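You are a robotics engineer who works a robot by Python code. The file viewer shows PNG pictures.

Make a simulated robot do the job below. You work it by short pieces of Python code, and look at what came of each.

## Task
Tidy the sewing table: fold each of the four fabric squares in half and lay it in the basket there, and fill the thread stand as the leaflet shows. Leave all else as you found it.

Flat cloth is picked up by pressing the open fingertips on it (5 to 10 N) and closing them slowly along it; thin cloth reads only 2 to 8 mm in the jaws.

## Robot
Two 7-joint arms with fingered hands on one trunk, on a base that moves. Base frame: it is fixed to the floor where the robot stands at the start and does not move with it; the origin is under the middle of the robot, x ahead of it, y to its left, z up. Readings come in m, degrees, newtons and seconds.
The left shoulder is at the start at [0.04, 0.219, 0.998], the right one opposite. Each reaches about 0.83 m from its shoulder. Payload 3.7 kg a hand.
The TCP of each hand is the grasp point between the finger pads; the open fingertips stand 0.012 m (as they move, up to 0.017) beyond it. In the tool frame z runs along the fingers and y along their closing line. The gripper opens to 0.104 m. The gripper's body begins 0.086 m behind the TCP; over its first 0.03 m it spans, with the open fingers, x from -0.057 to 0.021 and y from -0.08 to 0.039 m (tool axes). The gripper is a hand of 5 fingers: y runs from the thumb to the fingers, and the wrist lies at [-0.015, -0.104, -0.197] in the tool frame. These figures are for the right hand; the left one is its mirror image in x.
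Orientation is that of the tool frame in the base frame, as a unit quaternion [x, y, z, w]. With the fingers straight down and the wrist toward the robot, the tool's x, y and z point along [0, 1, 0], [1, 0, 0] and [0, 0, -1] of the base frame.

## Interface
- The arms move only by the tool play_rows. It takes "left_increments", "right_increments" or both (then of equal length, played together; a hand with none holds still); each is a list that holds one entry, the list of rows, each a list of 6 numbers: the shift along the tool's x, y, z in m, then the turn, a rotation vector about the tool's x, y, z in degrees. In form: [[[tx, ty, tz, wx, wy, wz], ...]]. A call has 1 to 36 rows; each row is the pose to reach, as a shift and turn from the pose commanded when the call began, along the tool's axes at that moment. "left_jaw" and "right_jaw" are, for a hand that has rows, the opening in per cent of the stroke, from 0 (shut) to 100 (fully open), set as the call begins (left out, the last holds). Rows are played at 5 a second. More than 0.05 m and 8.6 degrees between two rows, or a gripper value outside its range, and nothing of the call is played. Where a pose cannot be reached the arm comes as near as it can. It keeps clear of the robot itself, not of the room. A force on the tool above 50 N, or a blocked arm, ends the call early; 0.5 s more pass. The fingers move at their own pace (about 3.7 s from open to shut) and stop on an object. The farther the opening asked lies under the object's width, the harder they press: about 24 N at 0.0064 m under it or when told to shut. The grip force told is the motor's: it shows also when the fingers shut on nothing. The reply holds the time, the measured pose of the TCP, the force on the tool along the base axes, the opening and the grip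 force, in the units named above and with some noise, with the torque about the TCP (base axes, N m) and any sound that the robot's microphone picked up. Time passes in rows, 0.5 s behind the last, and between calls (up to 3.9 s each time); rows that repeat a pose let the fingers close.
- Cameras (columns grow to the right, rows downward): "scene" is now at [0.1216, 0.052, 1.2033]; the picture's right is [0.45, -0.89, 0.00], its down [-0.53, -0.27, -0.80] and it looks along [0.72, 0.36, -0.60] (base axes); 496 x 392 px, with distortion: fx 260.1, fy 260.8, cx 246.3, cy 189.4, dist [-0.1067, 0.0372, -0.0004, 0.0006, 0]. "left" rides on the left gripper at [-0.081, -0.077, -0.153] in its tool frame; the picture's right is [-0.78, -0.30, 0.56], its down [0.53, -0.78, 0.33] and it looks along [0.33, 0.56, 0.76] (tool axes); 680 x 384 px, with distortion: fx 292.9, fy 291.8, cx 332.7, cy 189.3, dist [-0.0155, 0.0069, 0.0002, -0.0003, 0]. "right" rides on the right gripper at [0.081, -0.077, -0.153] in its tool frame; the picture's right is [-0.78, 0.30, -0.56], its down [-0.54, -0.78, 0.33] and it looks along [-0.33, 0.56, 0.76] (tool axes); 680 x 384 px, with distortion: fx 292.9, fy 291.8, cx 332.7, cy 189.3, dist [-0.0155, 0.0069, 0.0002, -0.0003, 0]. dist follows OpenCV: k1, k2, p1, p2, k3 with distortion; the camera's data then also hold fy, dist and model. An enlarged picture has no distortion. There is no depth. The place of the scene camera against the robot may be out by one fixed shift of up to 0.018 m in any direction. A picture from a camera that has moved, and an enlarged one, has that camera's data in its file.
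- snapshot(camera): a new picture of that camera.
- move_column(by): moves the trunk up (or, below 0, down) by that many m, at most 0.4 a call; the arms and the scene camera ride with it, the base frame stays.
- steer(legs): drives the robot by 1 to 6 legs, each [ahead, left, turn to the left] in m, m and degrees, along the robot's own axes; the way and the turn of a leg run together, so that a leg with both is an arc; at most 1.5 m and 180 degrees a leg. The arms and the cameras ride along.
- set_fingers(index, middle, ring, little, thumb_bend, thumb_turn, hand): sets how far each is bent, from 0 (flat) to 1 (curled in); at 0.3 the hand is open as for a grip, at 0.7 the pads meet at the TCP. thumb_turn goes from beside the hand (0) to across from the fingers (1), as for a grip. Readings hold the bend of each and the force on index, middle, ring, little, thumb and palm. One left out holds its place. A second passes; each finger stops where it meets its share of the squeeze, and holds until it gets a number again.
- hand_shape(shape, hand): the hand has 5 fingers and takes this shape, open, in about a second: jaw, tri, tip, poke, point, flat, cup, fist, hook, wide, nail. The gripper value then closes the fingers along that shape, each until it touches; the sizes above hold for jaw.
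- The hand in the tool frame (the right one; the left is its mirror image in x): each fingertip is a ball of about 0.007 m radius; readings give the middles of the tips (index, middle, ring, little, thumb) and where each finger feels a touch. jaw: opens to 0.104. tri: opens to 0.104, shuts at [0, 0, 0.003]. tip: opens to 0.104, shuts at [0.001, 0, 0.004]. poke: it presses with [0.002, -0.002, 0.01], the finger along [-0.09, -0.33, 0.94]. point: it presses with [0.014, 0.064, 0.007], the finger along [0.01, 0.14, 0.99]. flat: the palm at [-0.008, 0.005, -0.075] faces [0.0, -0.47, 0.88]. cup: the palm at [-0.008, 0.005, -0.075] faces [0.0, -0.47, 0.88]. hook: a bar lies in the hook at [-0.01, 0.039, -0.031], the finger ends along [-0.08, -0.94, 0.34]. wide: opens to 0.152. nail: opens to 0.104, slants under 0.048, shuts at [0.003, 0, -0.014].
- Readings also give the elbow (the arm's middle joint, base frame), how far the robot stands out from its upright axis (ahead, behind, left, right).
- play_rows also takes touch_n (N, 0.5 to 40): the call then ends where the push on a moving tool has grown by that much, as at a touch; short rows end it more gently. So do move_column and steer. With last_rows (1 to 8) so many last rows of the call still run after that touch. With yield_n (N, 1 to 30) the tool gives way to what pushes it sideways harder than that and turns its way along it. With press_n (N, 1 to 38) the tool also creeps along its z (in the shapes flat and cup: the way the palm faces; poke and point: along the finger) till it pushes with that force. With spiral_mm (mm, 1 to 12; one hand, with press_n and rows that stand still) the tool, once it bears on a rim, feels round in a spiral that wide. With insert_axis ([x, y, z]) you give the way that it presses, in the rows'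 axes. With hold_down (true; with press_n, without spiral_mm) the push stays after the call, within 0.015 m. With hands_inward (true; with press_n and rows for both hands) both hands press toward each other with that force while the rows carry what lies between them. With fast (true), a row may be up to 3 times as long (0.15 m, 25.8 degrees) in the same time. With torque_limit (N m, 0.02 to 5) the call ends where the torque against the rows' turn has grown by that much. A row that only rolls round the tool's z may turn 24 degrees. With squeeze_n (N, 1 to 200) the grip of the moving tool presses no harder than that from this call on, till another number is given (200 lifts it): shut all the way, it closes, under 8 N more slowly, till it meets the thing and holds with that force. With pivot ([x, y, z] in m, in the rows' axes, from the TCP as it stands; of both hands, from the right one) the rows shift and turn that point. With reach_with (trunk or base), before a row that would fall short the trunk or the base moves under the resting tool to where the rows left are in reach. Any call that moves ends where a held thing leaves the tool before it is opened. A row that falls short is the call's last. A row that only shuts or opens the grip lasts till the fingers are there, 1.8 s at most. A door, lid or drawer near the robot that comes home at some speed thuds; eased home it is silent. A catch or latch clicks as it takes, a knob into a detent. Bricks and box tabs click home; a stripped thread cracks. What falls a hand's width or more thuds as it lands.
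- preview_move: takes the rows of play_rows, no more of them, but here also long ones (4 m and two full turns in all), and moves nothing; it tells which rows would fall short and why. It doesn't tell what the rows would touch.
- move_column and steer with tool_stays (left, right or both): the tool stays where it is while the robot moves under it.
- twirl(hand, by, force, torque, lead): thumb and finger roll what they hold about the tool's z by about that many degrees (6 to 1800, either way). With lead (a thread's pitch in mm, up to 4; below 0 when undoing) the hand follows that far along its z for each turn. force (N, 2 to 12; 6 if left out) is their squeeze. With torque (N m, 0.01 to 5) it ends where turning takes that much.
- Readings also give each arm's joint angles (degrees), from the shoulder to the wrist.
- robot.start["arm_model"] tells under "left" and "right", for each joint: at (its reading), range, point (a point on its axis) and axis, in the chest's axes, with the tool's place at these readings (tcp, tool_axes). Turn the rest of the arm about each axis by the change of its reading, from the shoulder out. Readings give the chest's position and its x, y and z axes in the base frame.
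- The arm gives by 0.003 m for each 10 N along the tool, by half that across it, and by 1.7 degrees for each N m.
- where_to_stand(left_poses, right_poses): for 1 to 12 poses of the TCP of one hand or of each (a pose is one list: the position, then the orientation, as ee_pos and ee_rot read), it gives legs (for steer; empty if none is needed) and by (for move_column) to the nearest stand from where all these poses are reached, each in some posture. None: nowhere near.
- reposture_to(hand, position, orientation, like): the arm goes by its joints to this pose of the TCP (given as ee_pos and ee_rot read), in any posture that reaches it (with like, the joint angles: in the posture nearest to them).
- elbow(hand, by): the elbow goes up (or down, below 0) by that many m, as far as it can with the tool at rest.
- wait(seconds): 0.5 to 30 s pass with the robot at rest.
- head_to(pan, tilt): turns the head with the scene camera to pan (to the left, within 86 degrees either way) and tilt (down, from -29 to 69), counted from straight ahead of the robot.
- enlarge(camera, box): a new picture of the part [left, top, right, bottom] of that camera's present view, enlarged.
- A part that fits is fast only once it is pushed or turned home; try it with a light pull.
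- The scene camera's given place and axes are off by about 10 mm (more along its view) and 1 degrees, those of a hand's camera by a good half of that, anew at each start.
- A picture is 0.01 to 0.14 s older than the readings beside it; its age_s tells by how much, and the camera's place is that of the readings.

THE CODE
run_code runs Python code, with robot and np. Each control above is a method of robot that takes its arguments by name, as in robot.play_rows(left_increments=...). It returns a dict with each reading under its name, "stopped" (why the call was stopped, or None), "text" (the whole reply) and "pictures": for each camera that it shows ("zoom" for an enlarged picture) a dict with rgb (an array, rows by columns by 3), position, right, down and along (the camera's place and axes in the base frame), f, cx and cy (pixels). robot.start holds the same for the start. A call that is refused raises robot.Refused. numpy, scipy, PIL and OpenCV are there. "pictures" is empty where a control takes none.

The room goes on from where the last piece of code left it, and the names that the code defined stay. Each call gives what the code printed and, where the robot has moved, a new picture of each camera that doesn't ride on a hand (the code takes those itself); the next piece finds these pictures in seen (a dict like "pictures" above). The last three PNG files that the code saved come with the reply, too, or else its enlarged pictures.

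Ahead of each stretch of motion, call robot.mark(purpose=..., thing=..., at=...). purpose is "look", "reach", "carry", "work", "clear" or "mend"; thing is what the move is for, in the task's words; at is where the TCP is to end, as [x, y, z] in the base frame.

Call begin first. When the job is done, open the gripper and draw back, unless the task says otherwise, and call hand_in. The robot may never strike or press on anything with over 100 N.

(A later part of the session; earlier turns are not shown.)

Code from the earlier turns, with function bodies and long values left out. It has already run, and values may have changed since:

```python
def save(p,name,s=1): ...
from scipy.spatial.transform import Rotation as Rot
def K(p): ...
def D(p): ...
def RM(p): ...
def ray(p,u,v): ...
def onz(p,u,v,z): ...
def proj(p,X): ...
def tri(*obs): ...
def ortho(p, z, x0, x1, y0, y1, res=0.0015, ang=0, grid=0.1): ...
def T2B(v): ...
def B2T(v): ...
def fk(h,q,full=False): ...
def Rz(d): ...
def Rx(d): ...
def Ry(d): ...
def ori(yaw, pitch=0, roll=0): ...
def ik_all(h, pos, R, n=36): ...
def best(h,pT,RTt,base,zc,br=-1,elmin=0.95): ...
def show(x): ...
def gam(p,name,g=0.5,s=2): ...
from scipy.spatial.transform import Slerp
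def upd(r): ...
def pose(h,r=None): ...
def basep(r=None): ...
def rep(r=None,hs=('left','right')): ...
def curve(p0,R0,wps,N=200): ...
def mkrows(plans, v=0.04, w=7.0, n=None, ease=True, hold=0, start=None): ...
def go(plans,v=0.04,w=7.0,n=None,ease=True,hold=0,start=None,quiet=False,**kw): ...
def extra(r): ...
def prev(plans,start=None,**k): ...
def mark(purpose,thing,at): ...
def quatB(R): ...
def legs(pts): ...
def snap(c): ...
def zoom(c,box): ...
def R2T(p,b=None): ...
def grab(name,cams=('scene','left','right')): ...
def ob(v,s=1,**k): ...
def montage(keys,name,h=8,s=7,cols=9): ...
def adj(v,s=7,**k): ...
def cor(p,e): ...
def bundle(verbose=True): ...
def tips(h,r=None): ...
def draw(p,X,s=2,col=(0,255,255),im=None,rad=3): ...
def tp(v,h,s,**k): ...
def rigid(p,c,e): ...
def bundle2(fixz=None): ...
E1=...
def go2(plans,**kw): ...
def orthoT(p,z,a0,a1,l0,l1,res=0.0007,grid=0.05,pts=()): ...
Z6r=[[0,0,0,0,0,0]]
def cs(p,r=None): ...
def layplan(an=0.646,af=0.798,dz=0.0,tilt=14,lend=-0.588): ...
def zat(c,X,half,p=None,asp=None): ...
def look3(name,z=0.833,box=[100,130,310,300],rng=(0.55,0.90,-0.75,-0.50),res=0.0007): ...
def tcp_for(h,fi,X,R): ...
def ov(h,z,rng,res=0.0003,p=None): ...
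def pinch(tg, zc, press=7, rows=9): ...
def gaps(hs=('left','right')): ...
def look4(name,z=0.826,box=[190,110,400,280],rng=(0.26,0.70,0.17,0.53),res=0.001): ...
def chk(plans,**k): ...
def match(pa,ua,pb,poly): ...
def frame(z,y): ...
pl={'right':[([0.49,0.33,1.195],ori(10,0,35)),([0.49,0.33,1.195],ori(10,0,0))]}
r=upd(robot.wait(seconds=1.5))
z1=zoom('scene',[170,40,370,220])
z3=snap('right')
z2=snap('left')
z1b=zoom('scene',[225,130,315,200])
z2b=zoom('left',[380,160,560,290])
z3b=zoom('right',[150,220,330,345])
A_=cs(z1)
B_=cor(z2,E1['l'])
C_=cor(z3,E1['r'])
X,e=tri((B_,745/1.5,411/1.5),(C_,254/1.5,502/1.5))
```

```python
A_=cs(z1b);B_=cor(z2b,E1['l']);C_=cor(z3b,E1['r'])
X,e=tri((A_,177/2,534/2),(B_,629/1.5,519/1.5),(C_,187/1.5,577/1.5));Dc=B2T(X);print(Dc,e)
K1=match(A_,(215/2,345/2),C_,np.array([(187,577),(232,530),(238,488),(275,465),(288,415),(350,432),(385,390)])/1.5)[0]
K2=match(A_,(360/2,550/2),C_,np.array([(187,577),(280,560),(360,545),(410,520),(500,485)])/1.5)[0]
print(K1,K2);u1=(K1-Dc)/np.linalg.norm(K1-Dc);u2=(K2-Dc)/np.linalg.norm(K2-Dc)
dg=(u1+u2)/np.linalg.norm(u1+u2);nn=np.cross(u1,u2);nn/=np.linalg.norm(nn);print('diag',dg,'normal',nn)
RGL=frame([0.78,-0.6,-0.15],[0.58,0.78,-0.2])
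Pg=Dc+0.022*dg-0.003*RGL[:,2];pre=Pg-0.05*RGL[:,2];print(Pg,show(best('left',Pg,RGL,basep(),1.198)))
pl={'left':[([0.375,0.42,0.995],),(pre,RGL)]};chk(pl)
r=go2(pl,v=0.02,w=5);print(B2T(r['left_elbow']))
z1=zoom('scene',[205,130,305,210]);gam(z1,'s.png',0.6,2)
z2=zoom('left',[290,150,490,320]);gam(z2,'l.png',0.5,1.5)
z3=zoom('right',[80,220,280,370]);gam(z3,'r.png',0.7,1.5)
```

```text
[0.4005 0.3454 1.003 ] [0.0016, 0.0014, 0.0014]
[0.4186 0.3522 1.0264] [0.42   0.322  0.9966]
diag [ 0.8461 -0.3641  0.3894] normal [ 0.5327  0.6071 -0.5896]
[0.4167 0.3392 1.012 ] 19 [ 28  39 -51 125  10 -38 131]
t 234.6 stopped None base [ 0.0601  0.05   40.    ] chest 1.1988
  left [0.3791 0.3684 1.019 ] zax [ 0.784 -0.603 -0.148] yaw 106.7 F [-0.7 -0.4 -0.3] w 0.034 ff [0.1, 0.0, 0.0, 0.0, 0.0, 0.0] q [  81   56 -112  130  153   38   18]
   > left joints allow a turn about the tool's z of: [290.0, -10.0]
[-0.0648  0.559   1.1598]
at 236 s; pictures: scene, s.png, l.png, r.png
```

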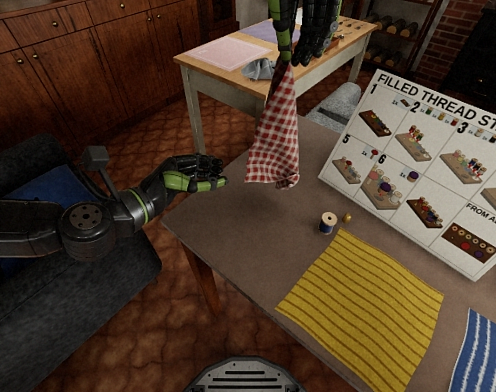

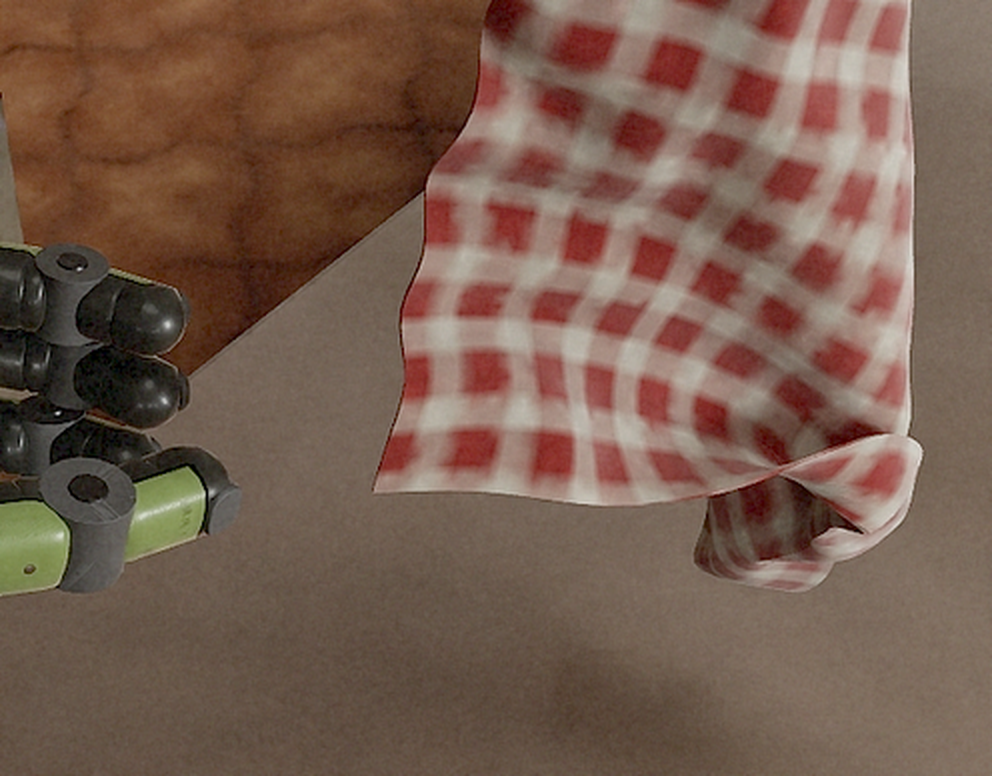

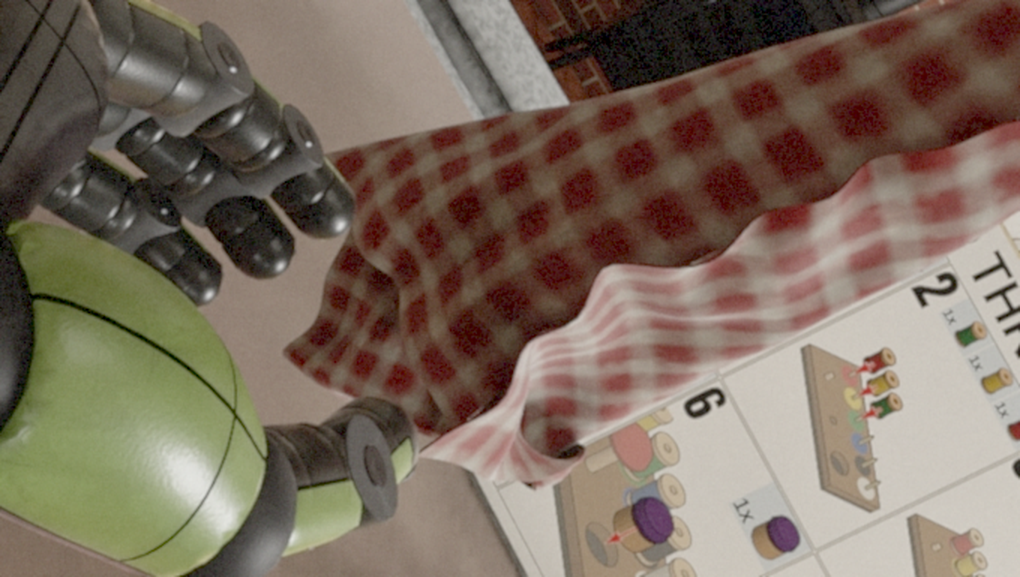

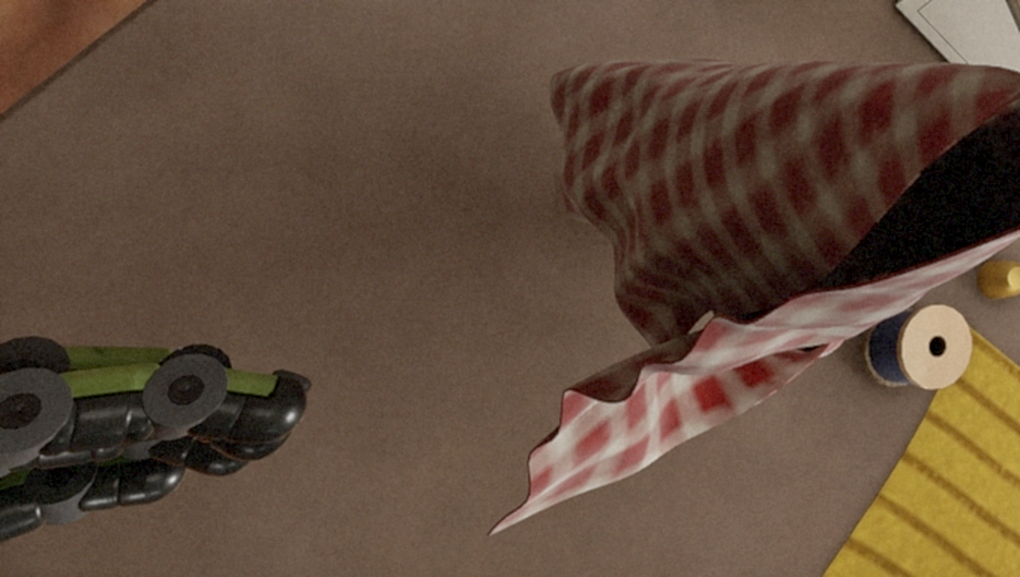

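```python
A_=cs(z1);B_=cor(z2,E1['l']);C_=cor(z3,E1['r'])
X,e=tri((A_,373/2,491/2),(B_,420/1.5,455/1.5),(C_,489/1.5,535/1.5));Dc=B2T(X);print(Dc,e)
Xi=B2T(tri((A_,152/2,318/2),(C_,272/1.5,405/1.5))[0]);print('index seen',Xi,'told',B2T(tips('left')[0]))
Pg=Dc+0.023*dg-0.003*RGL[:,2]+np.clip(B2T(tips('left')[0])-Xi,-0.004,0.004)*0.5;print(Pg)
pl={'left':[(Pg,RGL)]};chk(pl)
r=go2(pl,v=0.012)
r=upd(robot.play_rows(left_increments=[Z6r*7],left_jaw=0));gaps()
z1=zoom('scene',[205,130,305,210]);gam(z1,'s.png',0.6,2)
z2=zoom('left',[290,150,490,320]);gam(z2,'l.png',0.5,1.5)
```

```text
[0.3922 0.3336 1.0109] [0.0012, 0.0035, 0.0033]
index seen [0.3943 0.3932 1.0152] told [0.3972 0.384  1.0196]
[0.4107 0.3251 1.0223]
t 237.6 stopped None base [ 0.0601  0.05   40.    ] chest 1.1988
  left [0.4131 0.3244 1.0225] zax [ 0.784 -0.603 -0.147] yaw 107.0 F [-0.7 -0.3 -0.1] w 0.034 ff [0.0, 0.0, 0.0, 0.0, 0.0, 0.0] q [  80   44 -111  129  159   47   15]
   > left joints allow a turn about the tool's z of: [290.0, -10.0]
left gaps [0.0113 0.0143] [[-0.0062, 0.0026, 0.0047], [0.013, -0.0008, 0.0029], [0.0001, -0.0068, 0.0042]] [0.1, 0.0, 0.0, 0.1, 0.0, 0.0]
right gaps [0.0107 0.0117] [[0.007, 0.0052, 0.0045], [-0.0129, -0.0003, 0.0038], [-0.0014, -0.0008, 0.0017]] [0.1, 0.0, 0.0, 0.0, 0.0, 0.0]
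at 242 s; pictures: scene, s.png, l.png
```

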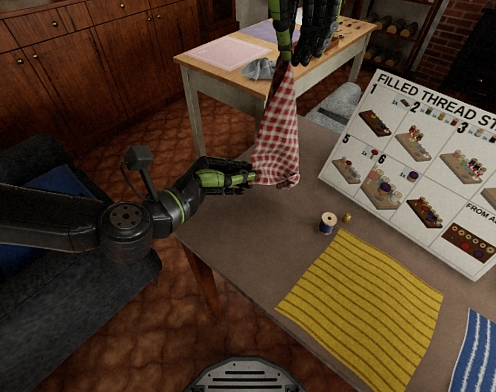

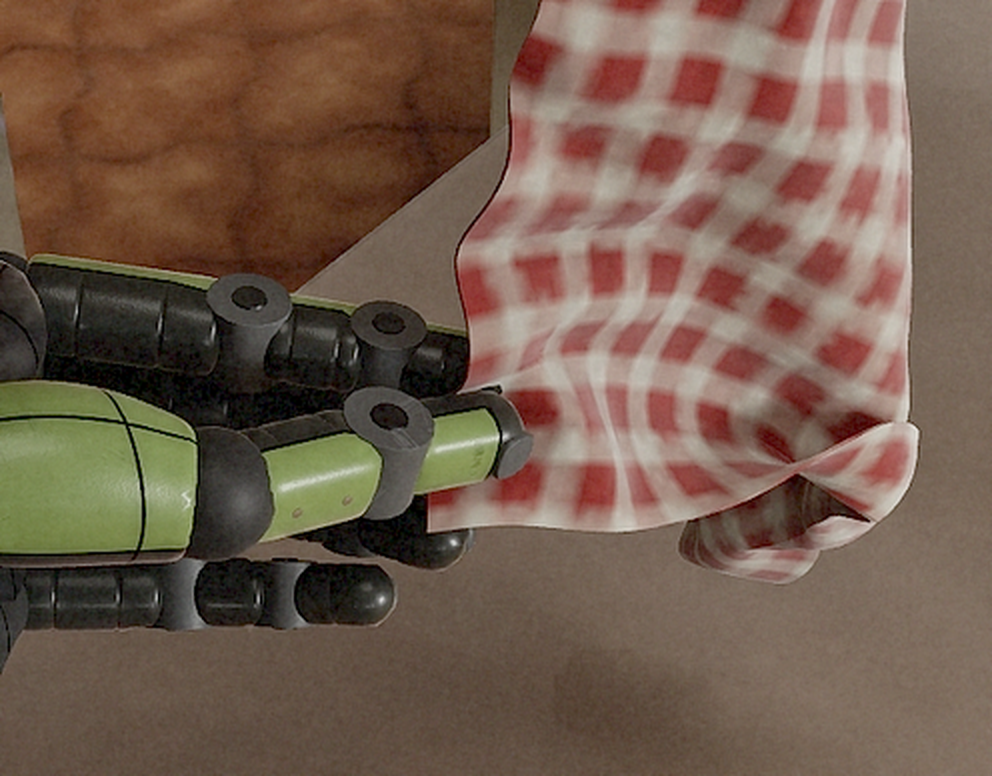

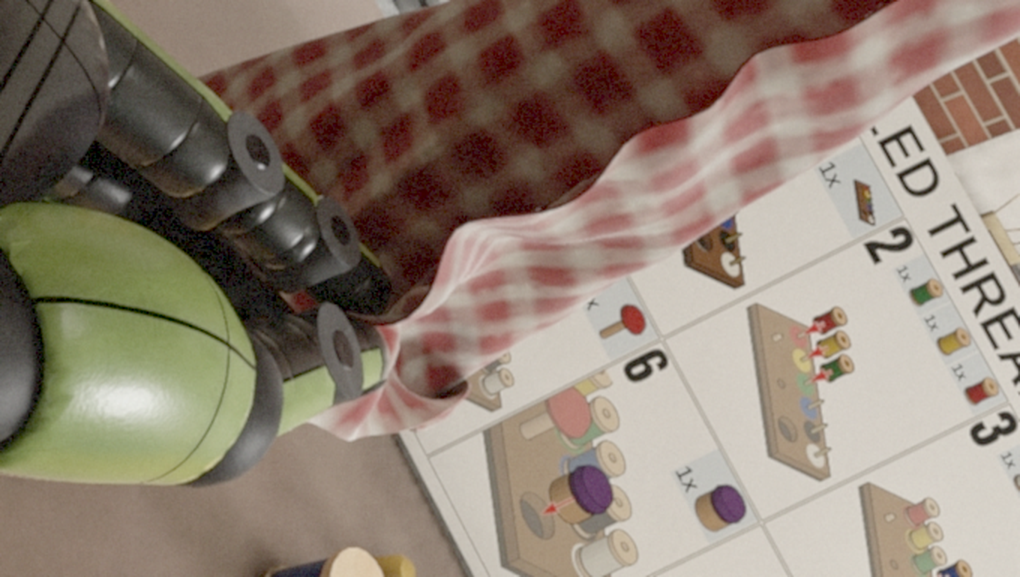

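```python
RLs=ori(5,0,-45);RRs=ori(5,0,30)
Rm=Slerp([0,1],Rot.from_matrix([RGL,RLs]))([0.5]).as_matrix()[0]
pl={'left':[([0.44,0.41,1.05],Rm),([0.49,0.47,1.12],RLs)],'right':[([0.49,0.295,1.17],ori(8,0,15)),([0.49,0.262,1.12],RRs)]};chk(pl)
r=go2(pl,v=0.018,w=4);gaps();print(B2T(r['left_elbow']),B2T(r['right_elbow']))
r=upd(robot.wait(seconds=1.0))
z1=zoom('scene',[140,40,380,240]);gam(z1,'s.png',0.7,2);gam(snap('left'),'l.png',0.6,1.5);gam(snap('right'),'r.png',0.7,1.5)
```

```text
t 245.8 stopped None base [ 0.0601  0.05   40.    ] chest 1.1984
  left [0.4933 0.4625 1.1206] zax [ 0.053 -0.706 -0.706] yaw 4.5 F [ -0.1 -10.3  -1.2] w 0.0 ff [0.0, 0.0, 0.0, 0.0, 0.0, 0.0] q [ 96  27 -92  56 141 -60  -2]
  right [0.4909 0.2662 1.1199] zax [-0.047  0.508 -0.86 ] yaw 5.1 F [-0.7 10.6  1.1] w 0.0 ff [0.1, 0.0, 0.0, 0.0, 0.0, 0.0] q [105  46 -88 130  60 -89 129]
   > left joints allow a turn about the tool's z of: [30.0, -90.0]
   > right joints allow a turn about the tool's z of: [60.0, -70.0]
left gaps [0.0107 0.0134] [[-0.0065, 0.0037, 0.0043], [0.0126, -0.001, 0.0027], [-0.0002, -0.0048, 0.0027]] [0.0, 0.0, 0.0, 0.0, 0.0, 0.0]
right gaps [0.0095 0.0137] [[0.007, 0.0052, 0.0045], [-0.0129, -0.0003, 0.0038], [0.0006, -0.0013, 0.0017]] [0.1, 0.0, 0.0, 0.0, 0.0, 0.0]
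[0.0918 0.528  1.23  ] [ 0.5449 -0.1088  1.2609]
at 247 s; pictures: scene, s.png, l.png, r.png
```

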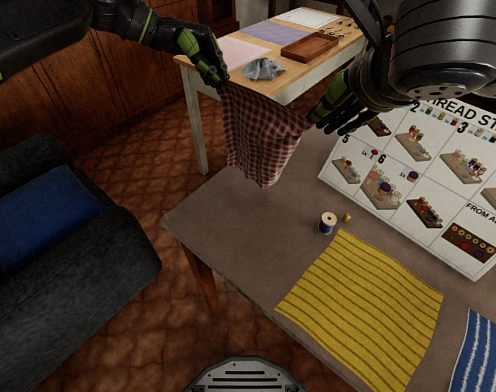

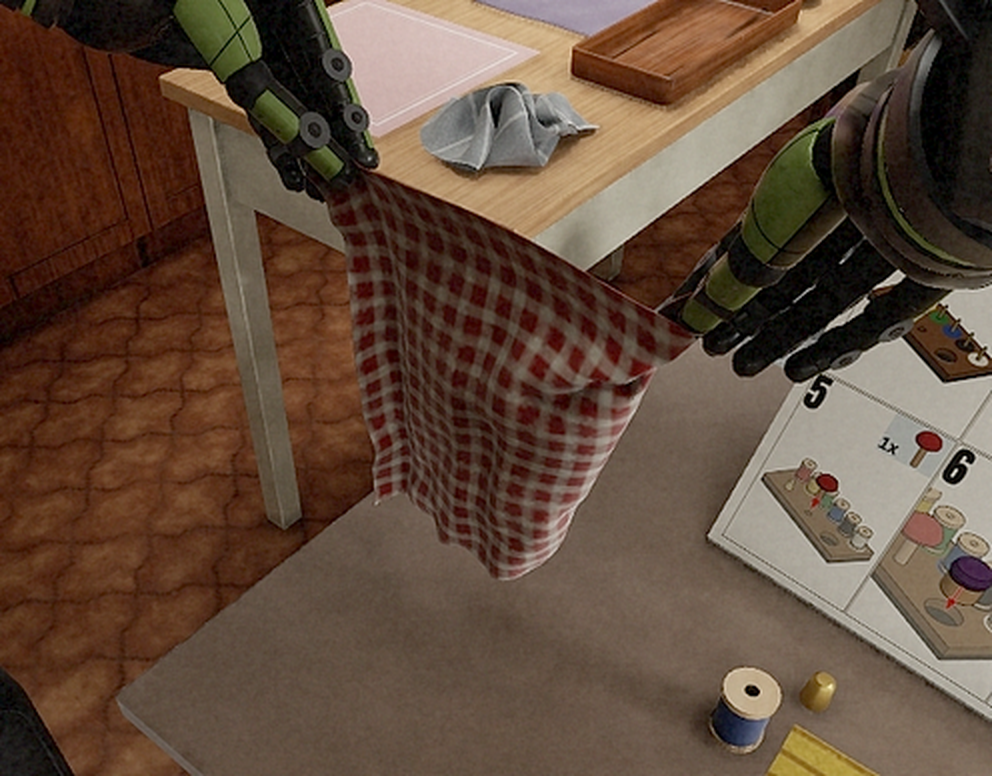

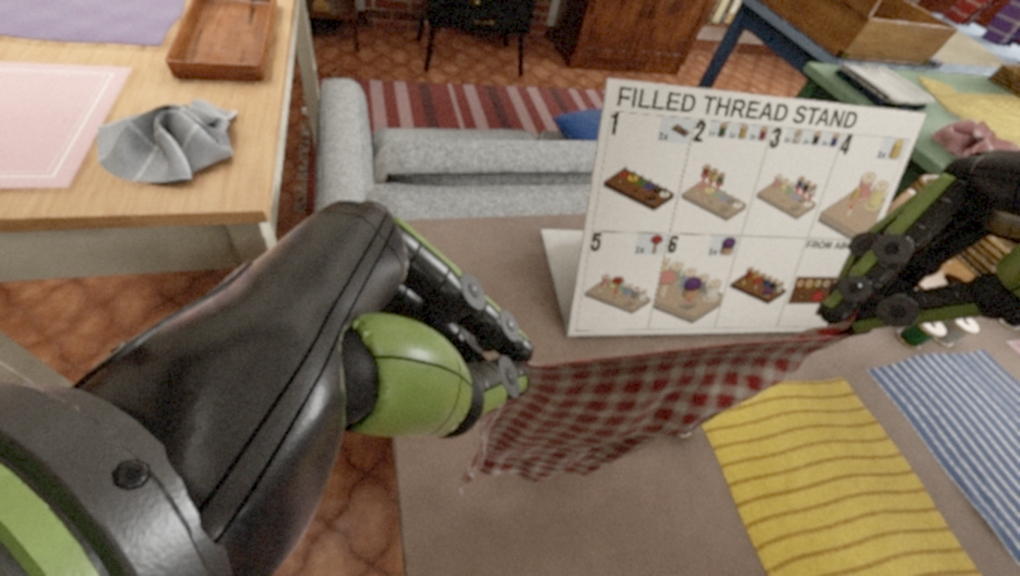

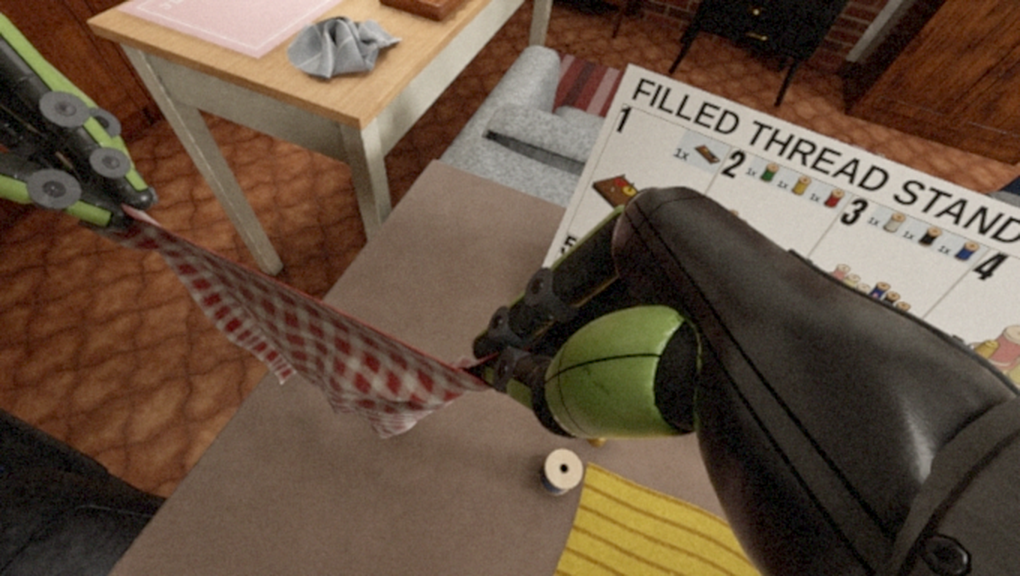

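```python
pL=pose('left')[0];pR=pose('right')[0]
pl={'left':[([0.485,0.452,1.12],RLs),([0.40,0.43,1.10],ori(35,0,-40))],'right':[([0.495,0.272,1.12],RRs),([0.525,0.295,1.10],ori(-15,10,5))]};chk(pl)
r=go2(pl,v=0.015,w=4);gaps();print(B2T(r['left_elbow']),B2T(r['right_elbow']))
r=upd(robot.wait(seconds=1.0))
z1=zoom('scene',[140,40,380,240]);gam(z1,'s.png',0.7,2);gam(snap('left'),'l.png',0.6,1.5);gam(snap('right'),'r.png',0.7,1.5)
```

```text
t 250.8 stopped None base [ 0.0601  0.05   40.    ] chest 1.1977
  left [0.3997 0.4355 1.0988] zax [ 0.375 -0.526 -0.763] yaw 35.1 F [ 1.2 -1.4 -0.4] w 0.0 ff [0.0, 0.0, 0.0, 0.0, 0.1, 0.0] q [ 126   48 -127  113   88  -22   79]
  right [0.5251 0.2913 1.0991] zax [ 0.191  0.031 -0.981] yaw -14.2 F [-2.2  1.9  0.2] w 0.0 ff [0.0, 0.0, 0.2, 0.1, 0.0, 0.0] q [ 116   17 -107  100   76 -107  132]
   > left joints allow a turn about the tool's z of: [10.0, -160.0]
   > right joints allow a turn about the tool's z of: [70.0, -270.0]
left gaps [0.0107 0.0129] [[-0.0065, 0.0037, 0.0043], [0.0122, -0.0012, 0.0033], [-0.0002, -0.0048, 0.0027]] [0.0, 0.0, 0.0, 0.0, 0.1, 0.0]
right gaps [0.011  0.0115] [[0.007, 0.0052, 0.0045], [-0.0129, -0.0003, 0.0038], [-0.0016, -0.0012, 0.002]] [0.0, 0.0, 0.2, 0.1, 0.0, 0.0]
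[-0.0455  0.5373  1.3201] [0.4961 0.0305 1.33  ]
at 253 s; pictures: scene, s.png, l.png, r.png
```

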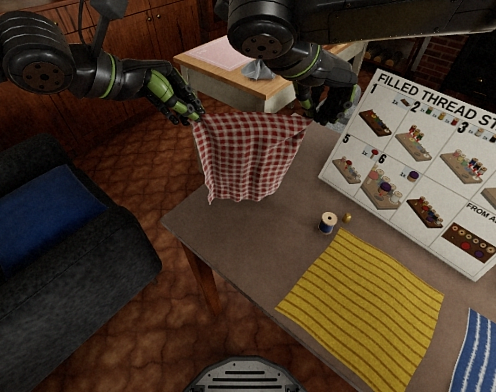

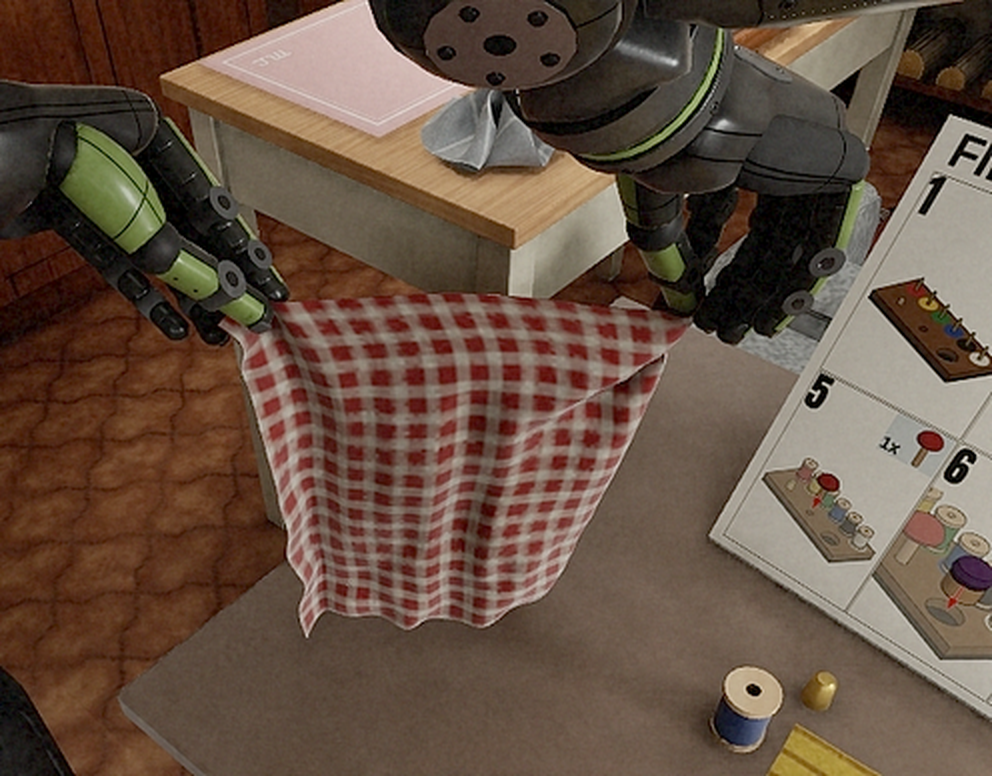

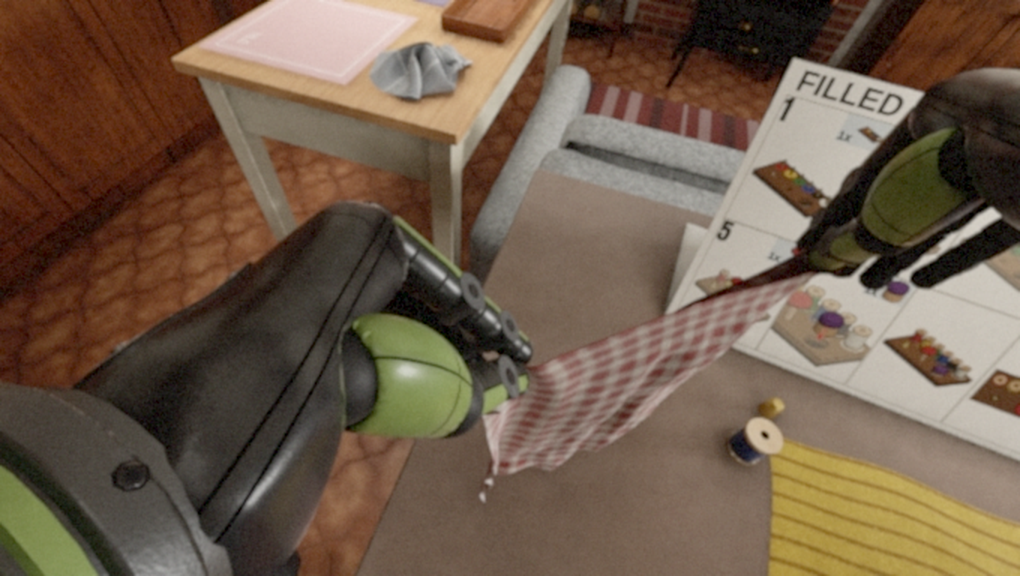

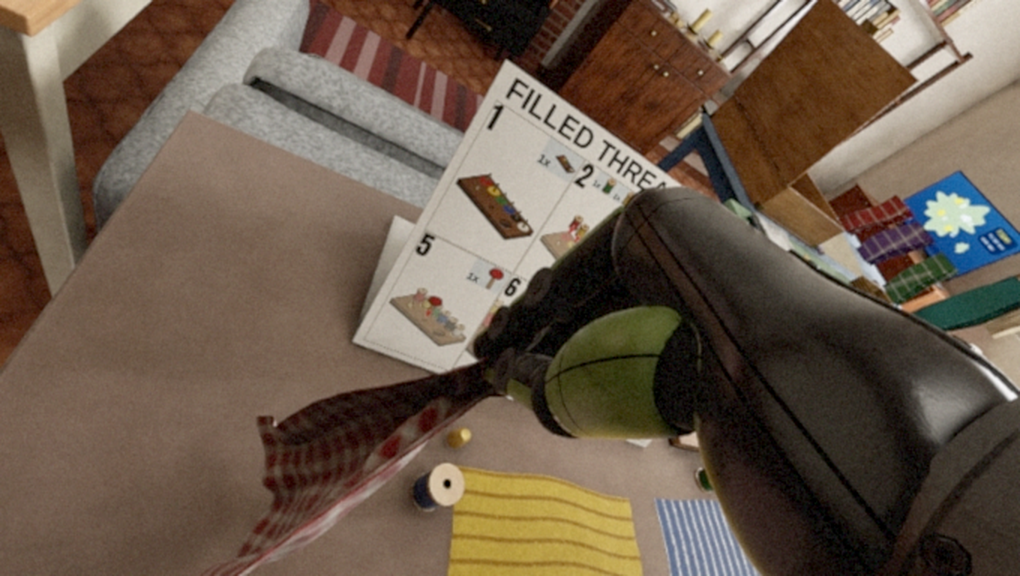

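```python
W=[((0.47,0.445,1.085),20,10,40),((0.465,0.425,1.04),10,10,42),((0.45,0.35,0.955),3,15,42),((0.435,0.25,0.875),0,25,42)]
pl={'left':[],'right':[]}
for c,t,yr,yl in W:
    d=0.093*np.array([np.cos(np.radians(t)),-np.sin(np.radians(t)),0])
    pl['left'].append((np.array(c)-d,ori(yl,0,-35)));pl['right'].append((np.array(c)+d,ori(yr,8,8)))
chk(pl,v=0.018)
r=go2(pl,v=0.018,w=4);gaps();print(B2T(r['left_elbow']),B2T(r['right_elbow']))
g=look4('b4',box=[150,130,380,300])
```

```text
t 259.5 stopped None base [ 0.0601  0.05   40.    ] chest 1.1981
  left [0.342  0.2506 0.8746] zax [ 0.383 -0.421 -0.822] yaw 42.5 F [ 1.2 -0.1 -0.4] w 0.0 ff [0.0, 0.0, 0.0, 0.1, 0.1, 0.0] q [  74   30 -116  132    5  -69  140]
  right [0.5287 0.2441 0.8744] zax [ 0.069  0.17  -0.983] yaw 25.5 F [-1.6  0.   0.2] w 0.0 ff [0.0, 0.1, 0.0, 0.0, 0.1, 0.1] q [  92   39 -124  119   26  -71  122]
   > left joints allow a turn about the tool's z of: [70.0, -80.0]
   > right joints allow a turn about the tool's z of: [90.0, -360.0]
left gaps [0.0107 0.0129] [[-0.0065, 0.0037, 0.0043], [0.0122, -0.0012, 0.0033], [-0.0002, -0.0048, 0.0027]] [0.0, 0.0, 0.0, 0.1, 0.1, 0.0]
right gaps [0.0106 0.0117] [[0.0069, 0.0041, 0.0054], [-0.0129, 0.0014, 0.0035], [-0.0016, -0.0012, 0.002]] [0.0, 0.1, 0.0, 0.0, 0.1, 0.1]
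[0.0652 0.5277 1.113 ] [ 0.55   -0.0697  1.1991]
at 260 s; pictures: scene, s.png, o.png
```

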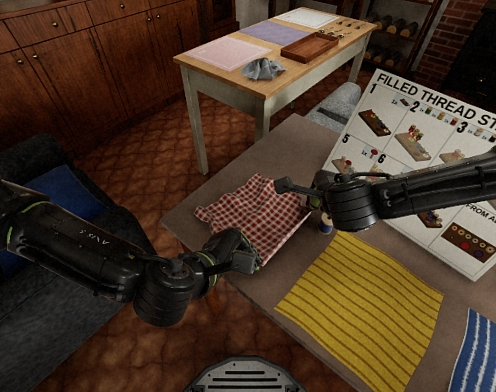

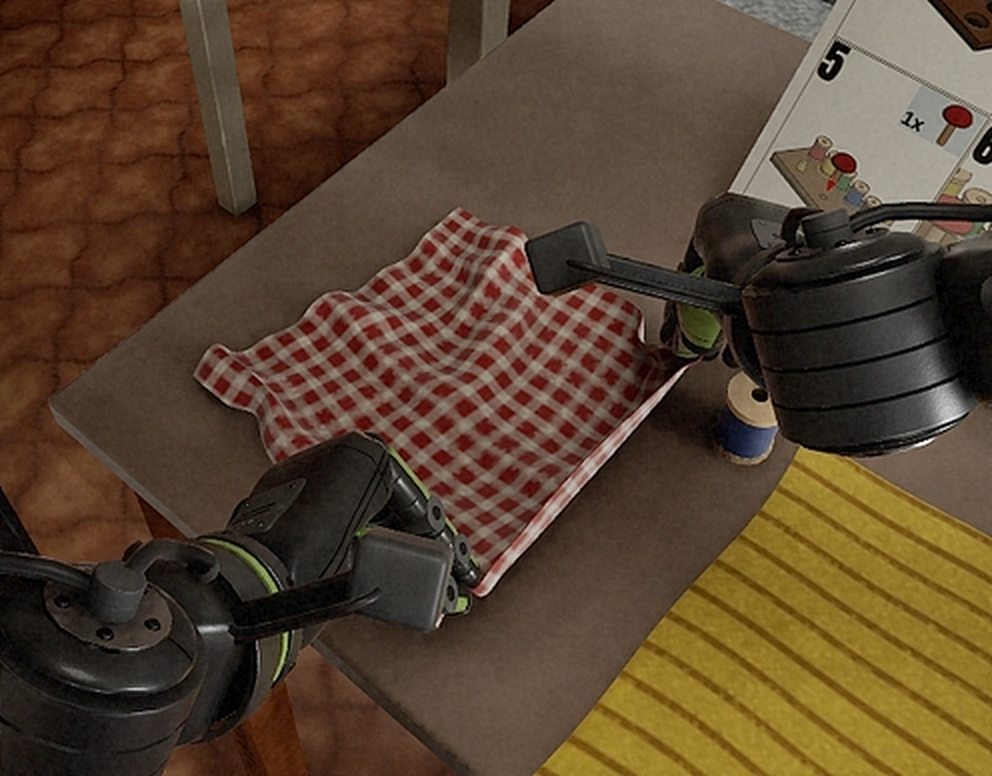

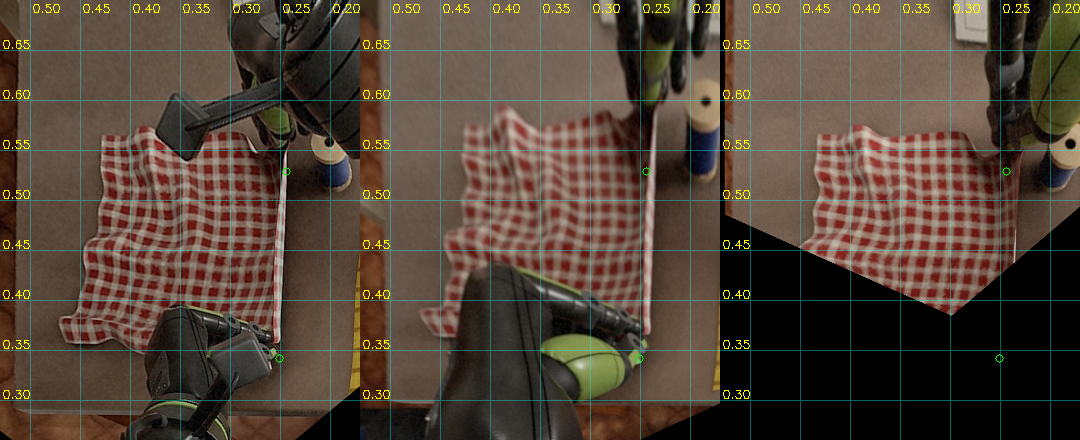

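```python
import inspect
rep()
```

```text
t 259.5 stopped None base [ 0.0601  0.05   40.    ] chest 1.1981
  left [0.342  0.2506 0.8746] zax [ 0.383 -0.421 -0.822] yaw 42.5 F [ 1.2 -0.1 -0.4] w 0.0 ff [0.0, 0.0, 0.0, 0.1, 0.1, 0.0] q [  74   30 -116  132    5  -69  140]
  right [0.5287 0.2441 0.8744] zax [ 0.069  0.17  -0.983] yaw 25.5 F [-1.6  0.   0.2] w 0.0 ff [0.0, 0.1, 0.0, 0.0, 0.1, 0.1] q [  92   39 -124  119   26  -71  122]
at 260 s; pictures: none, as the robot has not moved
```

```python
look4('c1',box=[150,130,380,300])
```

```text
at 260 s; pictures: s.png, o.png
```

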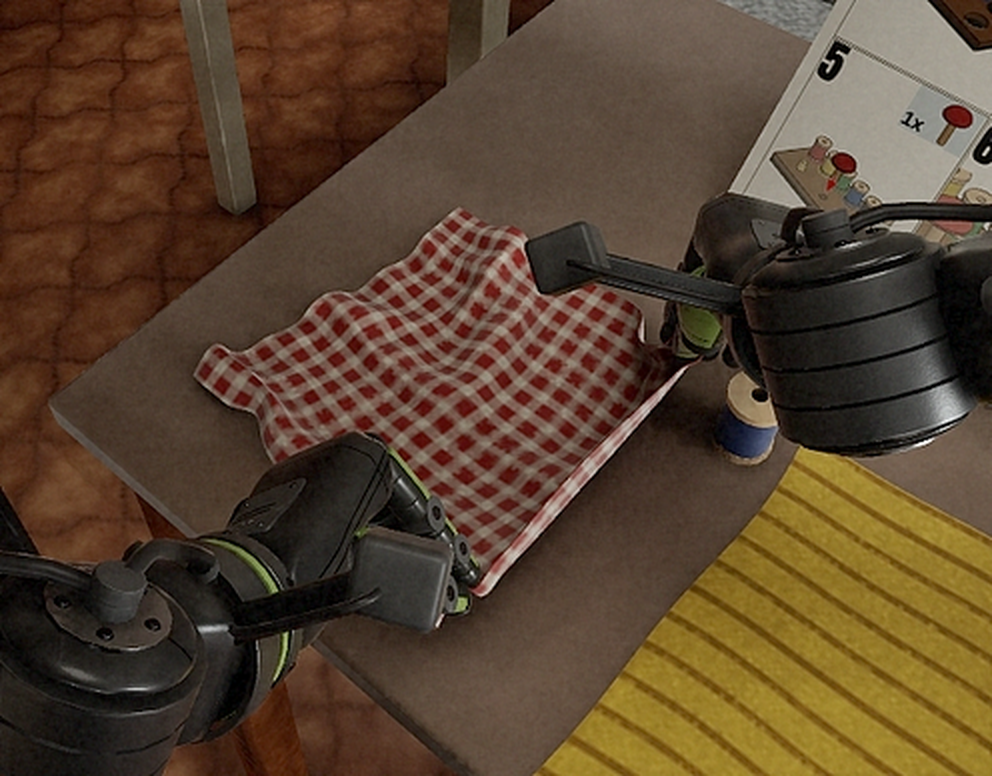

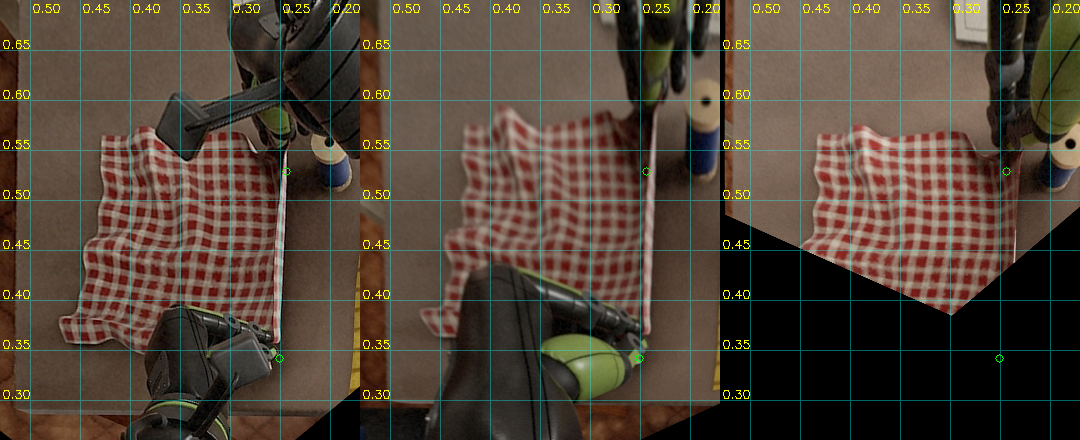

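```python
pl=snap('left');pr=snap('right');ps=snap('scene')
gam(pl,'l.png',0.6,2);gam(pr,'r.png',0.6,2)
for h in ('left','right'):
    print(h,np.round([B2T(x) for x in tips(h)],4).tolist())
print(gaps())
```

```text
left [[0.35, 0.2473, 0.8748], [0.3356, 0.2558, 0.8649], [0.3264, 0.267, 0.859], [0.315, 0.2825, 0.8604], [0.3396, 0.2461, 0.8725]]
right [[0.5299, 0.2529, 0.8705], [0.5358, 0.2338, 0.8695], [0.5397, 0.2187, 0.8706], [0.5482, 0.2045, 0.8819], [0.5285, 0.2425, 0.8721]]
left gaps [0.0107 0.0129] [[-0.0065, 0.0037, 0.0043], [0.0122, -0.0012, 0.0033], [-0.0002, -0.0048, 0.0027]] [0.0, 0.0, 0.0, 0.1, 0.1, 0.0]
right gaps [0.0106 0.0117] [[0.0069, 0.0041, 0.0054], [-0.0129, 0.0014, 0.0035], [-0.0016, -0.0012, 0.002]] [0.0, 0.1, 0.0, 0.0, 0.1, 0.1]
None
at 260 s; pictures: l.png, r.png
```

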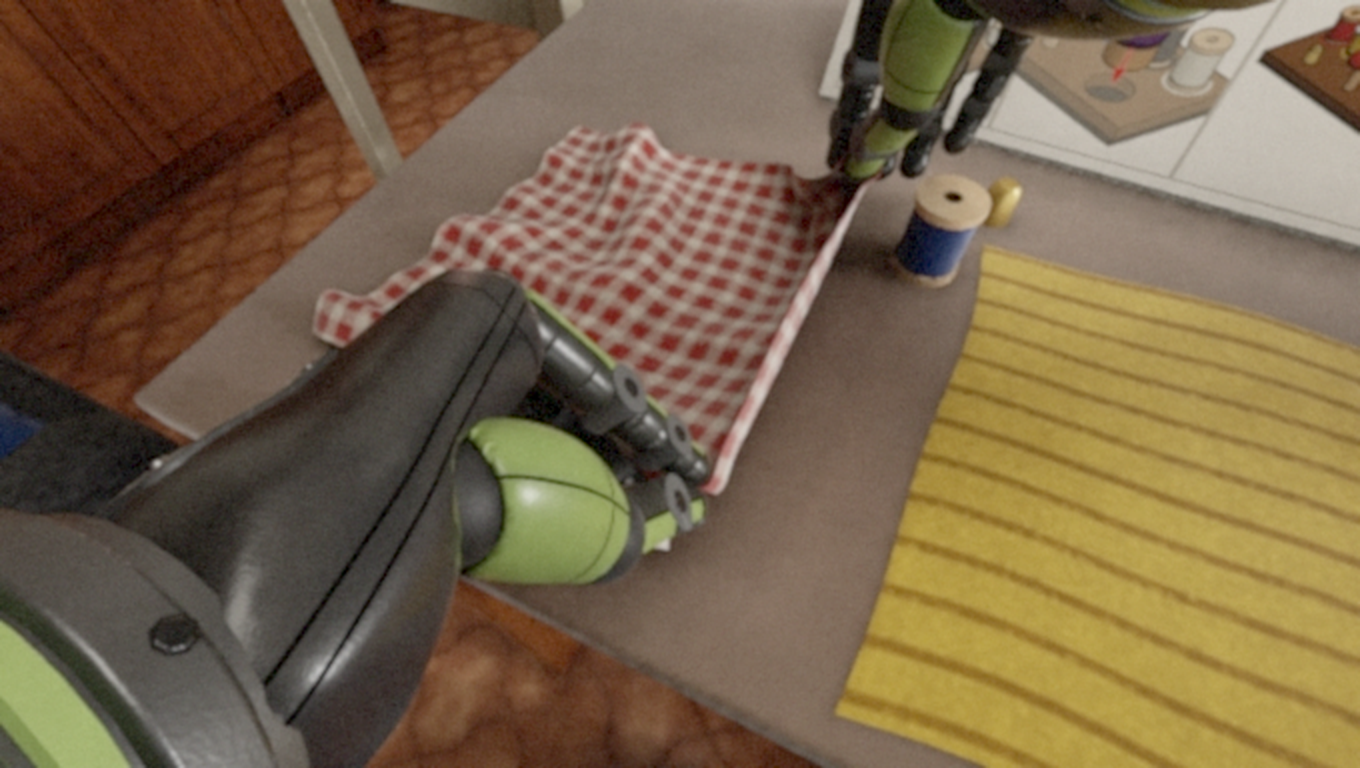

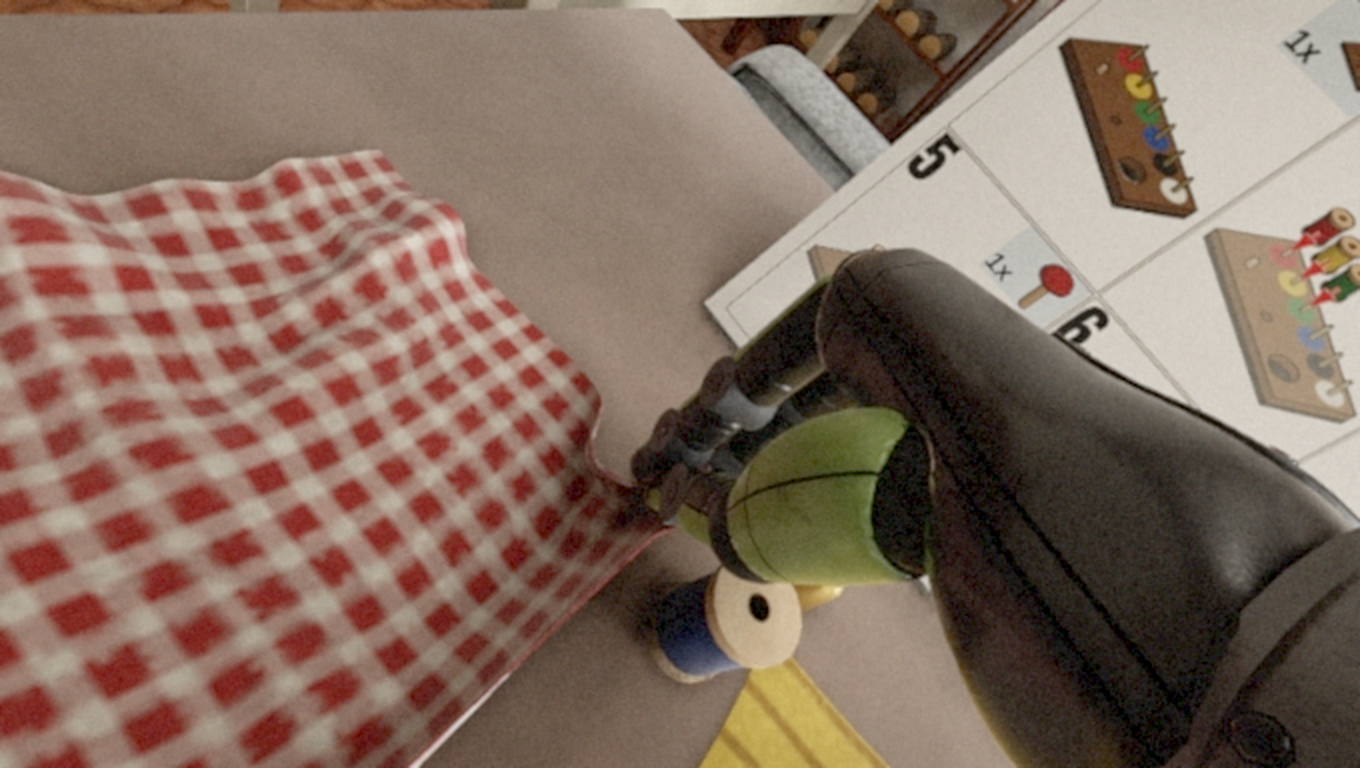

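```python
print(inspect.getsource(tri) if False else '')
PL0,PR0,PS0=pl,pr,ps
cl=cor(pl,E1['l']);cr=cor(pr,E1['r'])
out=tri((cl,953/2,197/2),(cr,759/2,606/2))
print(out)
try: print(B2T(out[0]))
except Exception as e: print(B2T(out))
print(B2T(onz(cl,1003/2,222/2,0.826)))
zoom('left',[430,60,540,160])
```

```text
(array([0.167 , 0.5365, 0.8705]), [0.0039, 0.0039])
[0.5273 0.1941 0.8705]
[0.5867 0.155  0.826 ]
at 260 s; pictures: 367_zoom.png
```

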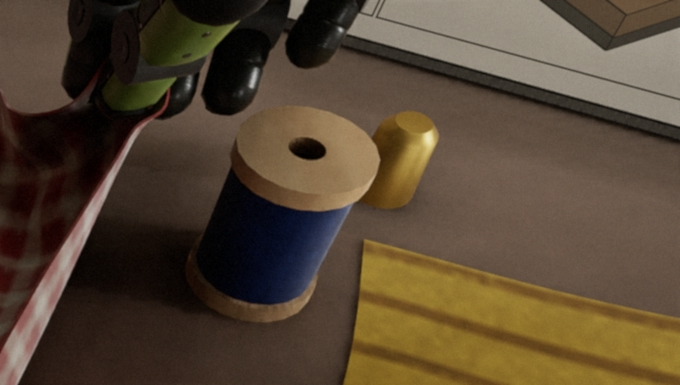

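```python
CMD={}
RL=ori(42,0,-35);RR=ori(25,8,8)
print(pose('left'),pose('right'))
p2={'left':[(np.array([0.325,0.235,0.90]),RL),(np.array([0.30,0.27,0.97]),ori(10,0,-15)),(np.array([0.30,0.33,0.98]),ori(-45)),(np.array([0.33,0.34,0.97]),ori(-90))],
    'right':[(np.array([0.535,0.246,0.92]),RR),(np.array([0.54,0.26,0.98]),ori(40,4,4)),(np.array([0.54,0.30,0.98]),ori(65)),(np.array([0.535,0.34,0.97]),ori(90))]}
try:
    print(chk(p2))
except Exception as e: print('ERR',e)
```

```text
(array([0.342 , 0.2506, 0.8746]), array([[-0.555 ,  0.7385,  0.3828],
       [ 0.6067,  0.6742, -0.4212],
       [-0.5691, -0.0015, -0.8222]])) (array([0.5287, 0.2441, 0.8744]), array([[-0.4277,  0.9013,  0.0691],
       [ 0.8952,  0.4118,  0.1701],
       [ 0.1249,  0.1346, -0.983 ]]))
None
at 260 s; pictures: scene
```

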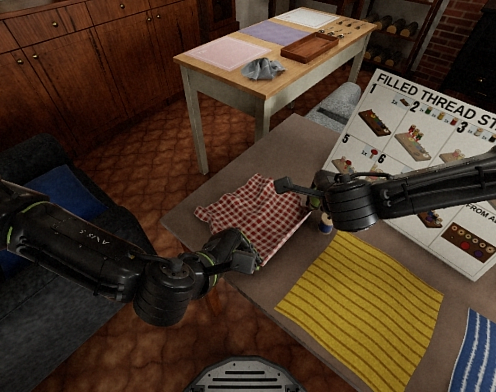

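```python
mark('mend','red fabric square',[0.345,0.225,0.858])
r=go2({'left':[(np.array([0.345,0.225,0.858]),RL)],'right':[(np.array([0.527,0.243,0.873]),RR)]},v=0.012,w=3)
mark('clear','red fabric square',[0.325,0.235,0.92])
r=robot.play_rows(left_increments=[Z6r*5],right_increments=[Z6r*5],left_jaw=38,right_jaw=38);upd(r)
r=go2({'left':[(np.array([0.325,0.235,0.92]),RL)],'right':[(np.array([0.535,0.246,0.935]),RR)]},v=0.02,w=4)
look4('c2',box=[150,130,380,300])
```

```text
t 260.8 stopped None base [ 0.0601  0.05   40.    ] chest 1.198
  left [0.345  0.2252 0.8581] zax [ 0.388 -0.426 -0.817] yaw 41.7 F [ 0.1  0.4 -0.5] w 0.0 ff [0.0, 0.1, 0.1, 0.1, 0.1, 0.0] q [  70   26 -117  130    1  -72  142]
  right [0.5272 0.2427 0.873 ] zax [ 0.061  0.185 -0.981] yaw 26.4 F [-0.5  0.1  0.2] w 0.0 ff [0.0, 0.1, 0.0, 0.1, 0.0, 0.0] q [  92   40 -124  120   24  -70  122]
   > left joints allow a turn about the tool's z of: [70.0, -80.0]
   > right joints allow a turn about the tool's z of: [90.0, -360.0]
t 264.4 stopped None base [ 0.0601  0.05   40.    ] chest 1.1983
  left [0.3245 0.2352 0.9201] zax [ 0.387 -0.425 -0.818] yaw 41.7 F [ 0.1 -0.2 -0.6] w 0.0404 ff [0.0, 0.1, 0.0, 0.1, 0.1, 0.0] q [  78   30 -113  141   10  -76  140]
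  right [0.5354 0.2457 0.9349] zax [ 0.061  0.185 -0.981] yaw 26.4 F [-0.8  0.4  0. ] w 0.04 ff [0.0, 0.0, 0.0, 0.0, 0.1, 0.1] q [ 100   43 -120  123   34  -71  115]
   > left joints allow a turn about the tool's z of: [350.0, -70.0]
   > right joints allow a turn about the tool's z of: [90.0, -60.0]
at 264 s; pictures: scene, s.png, o.png
```

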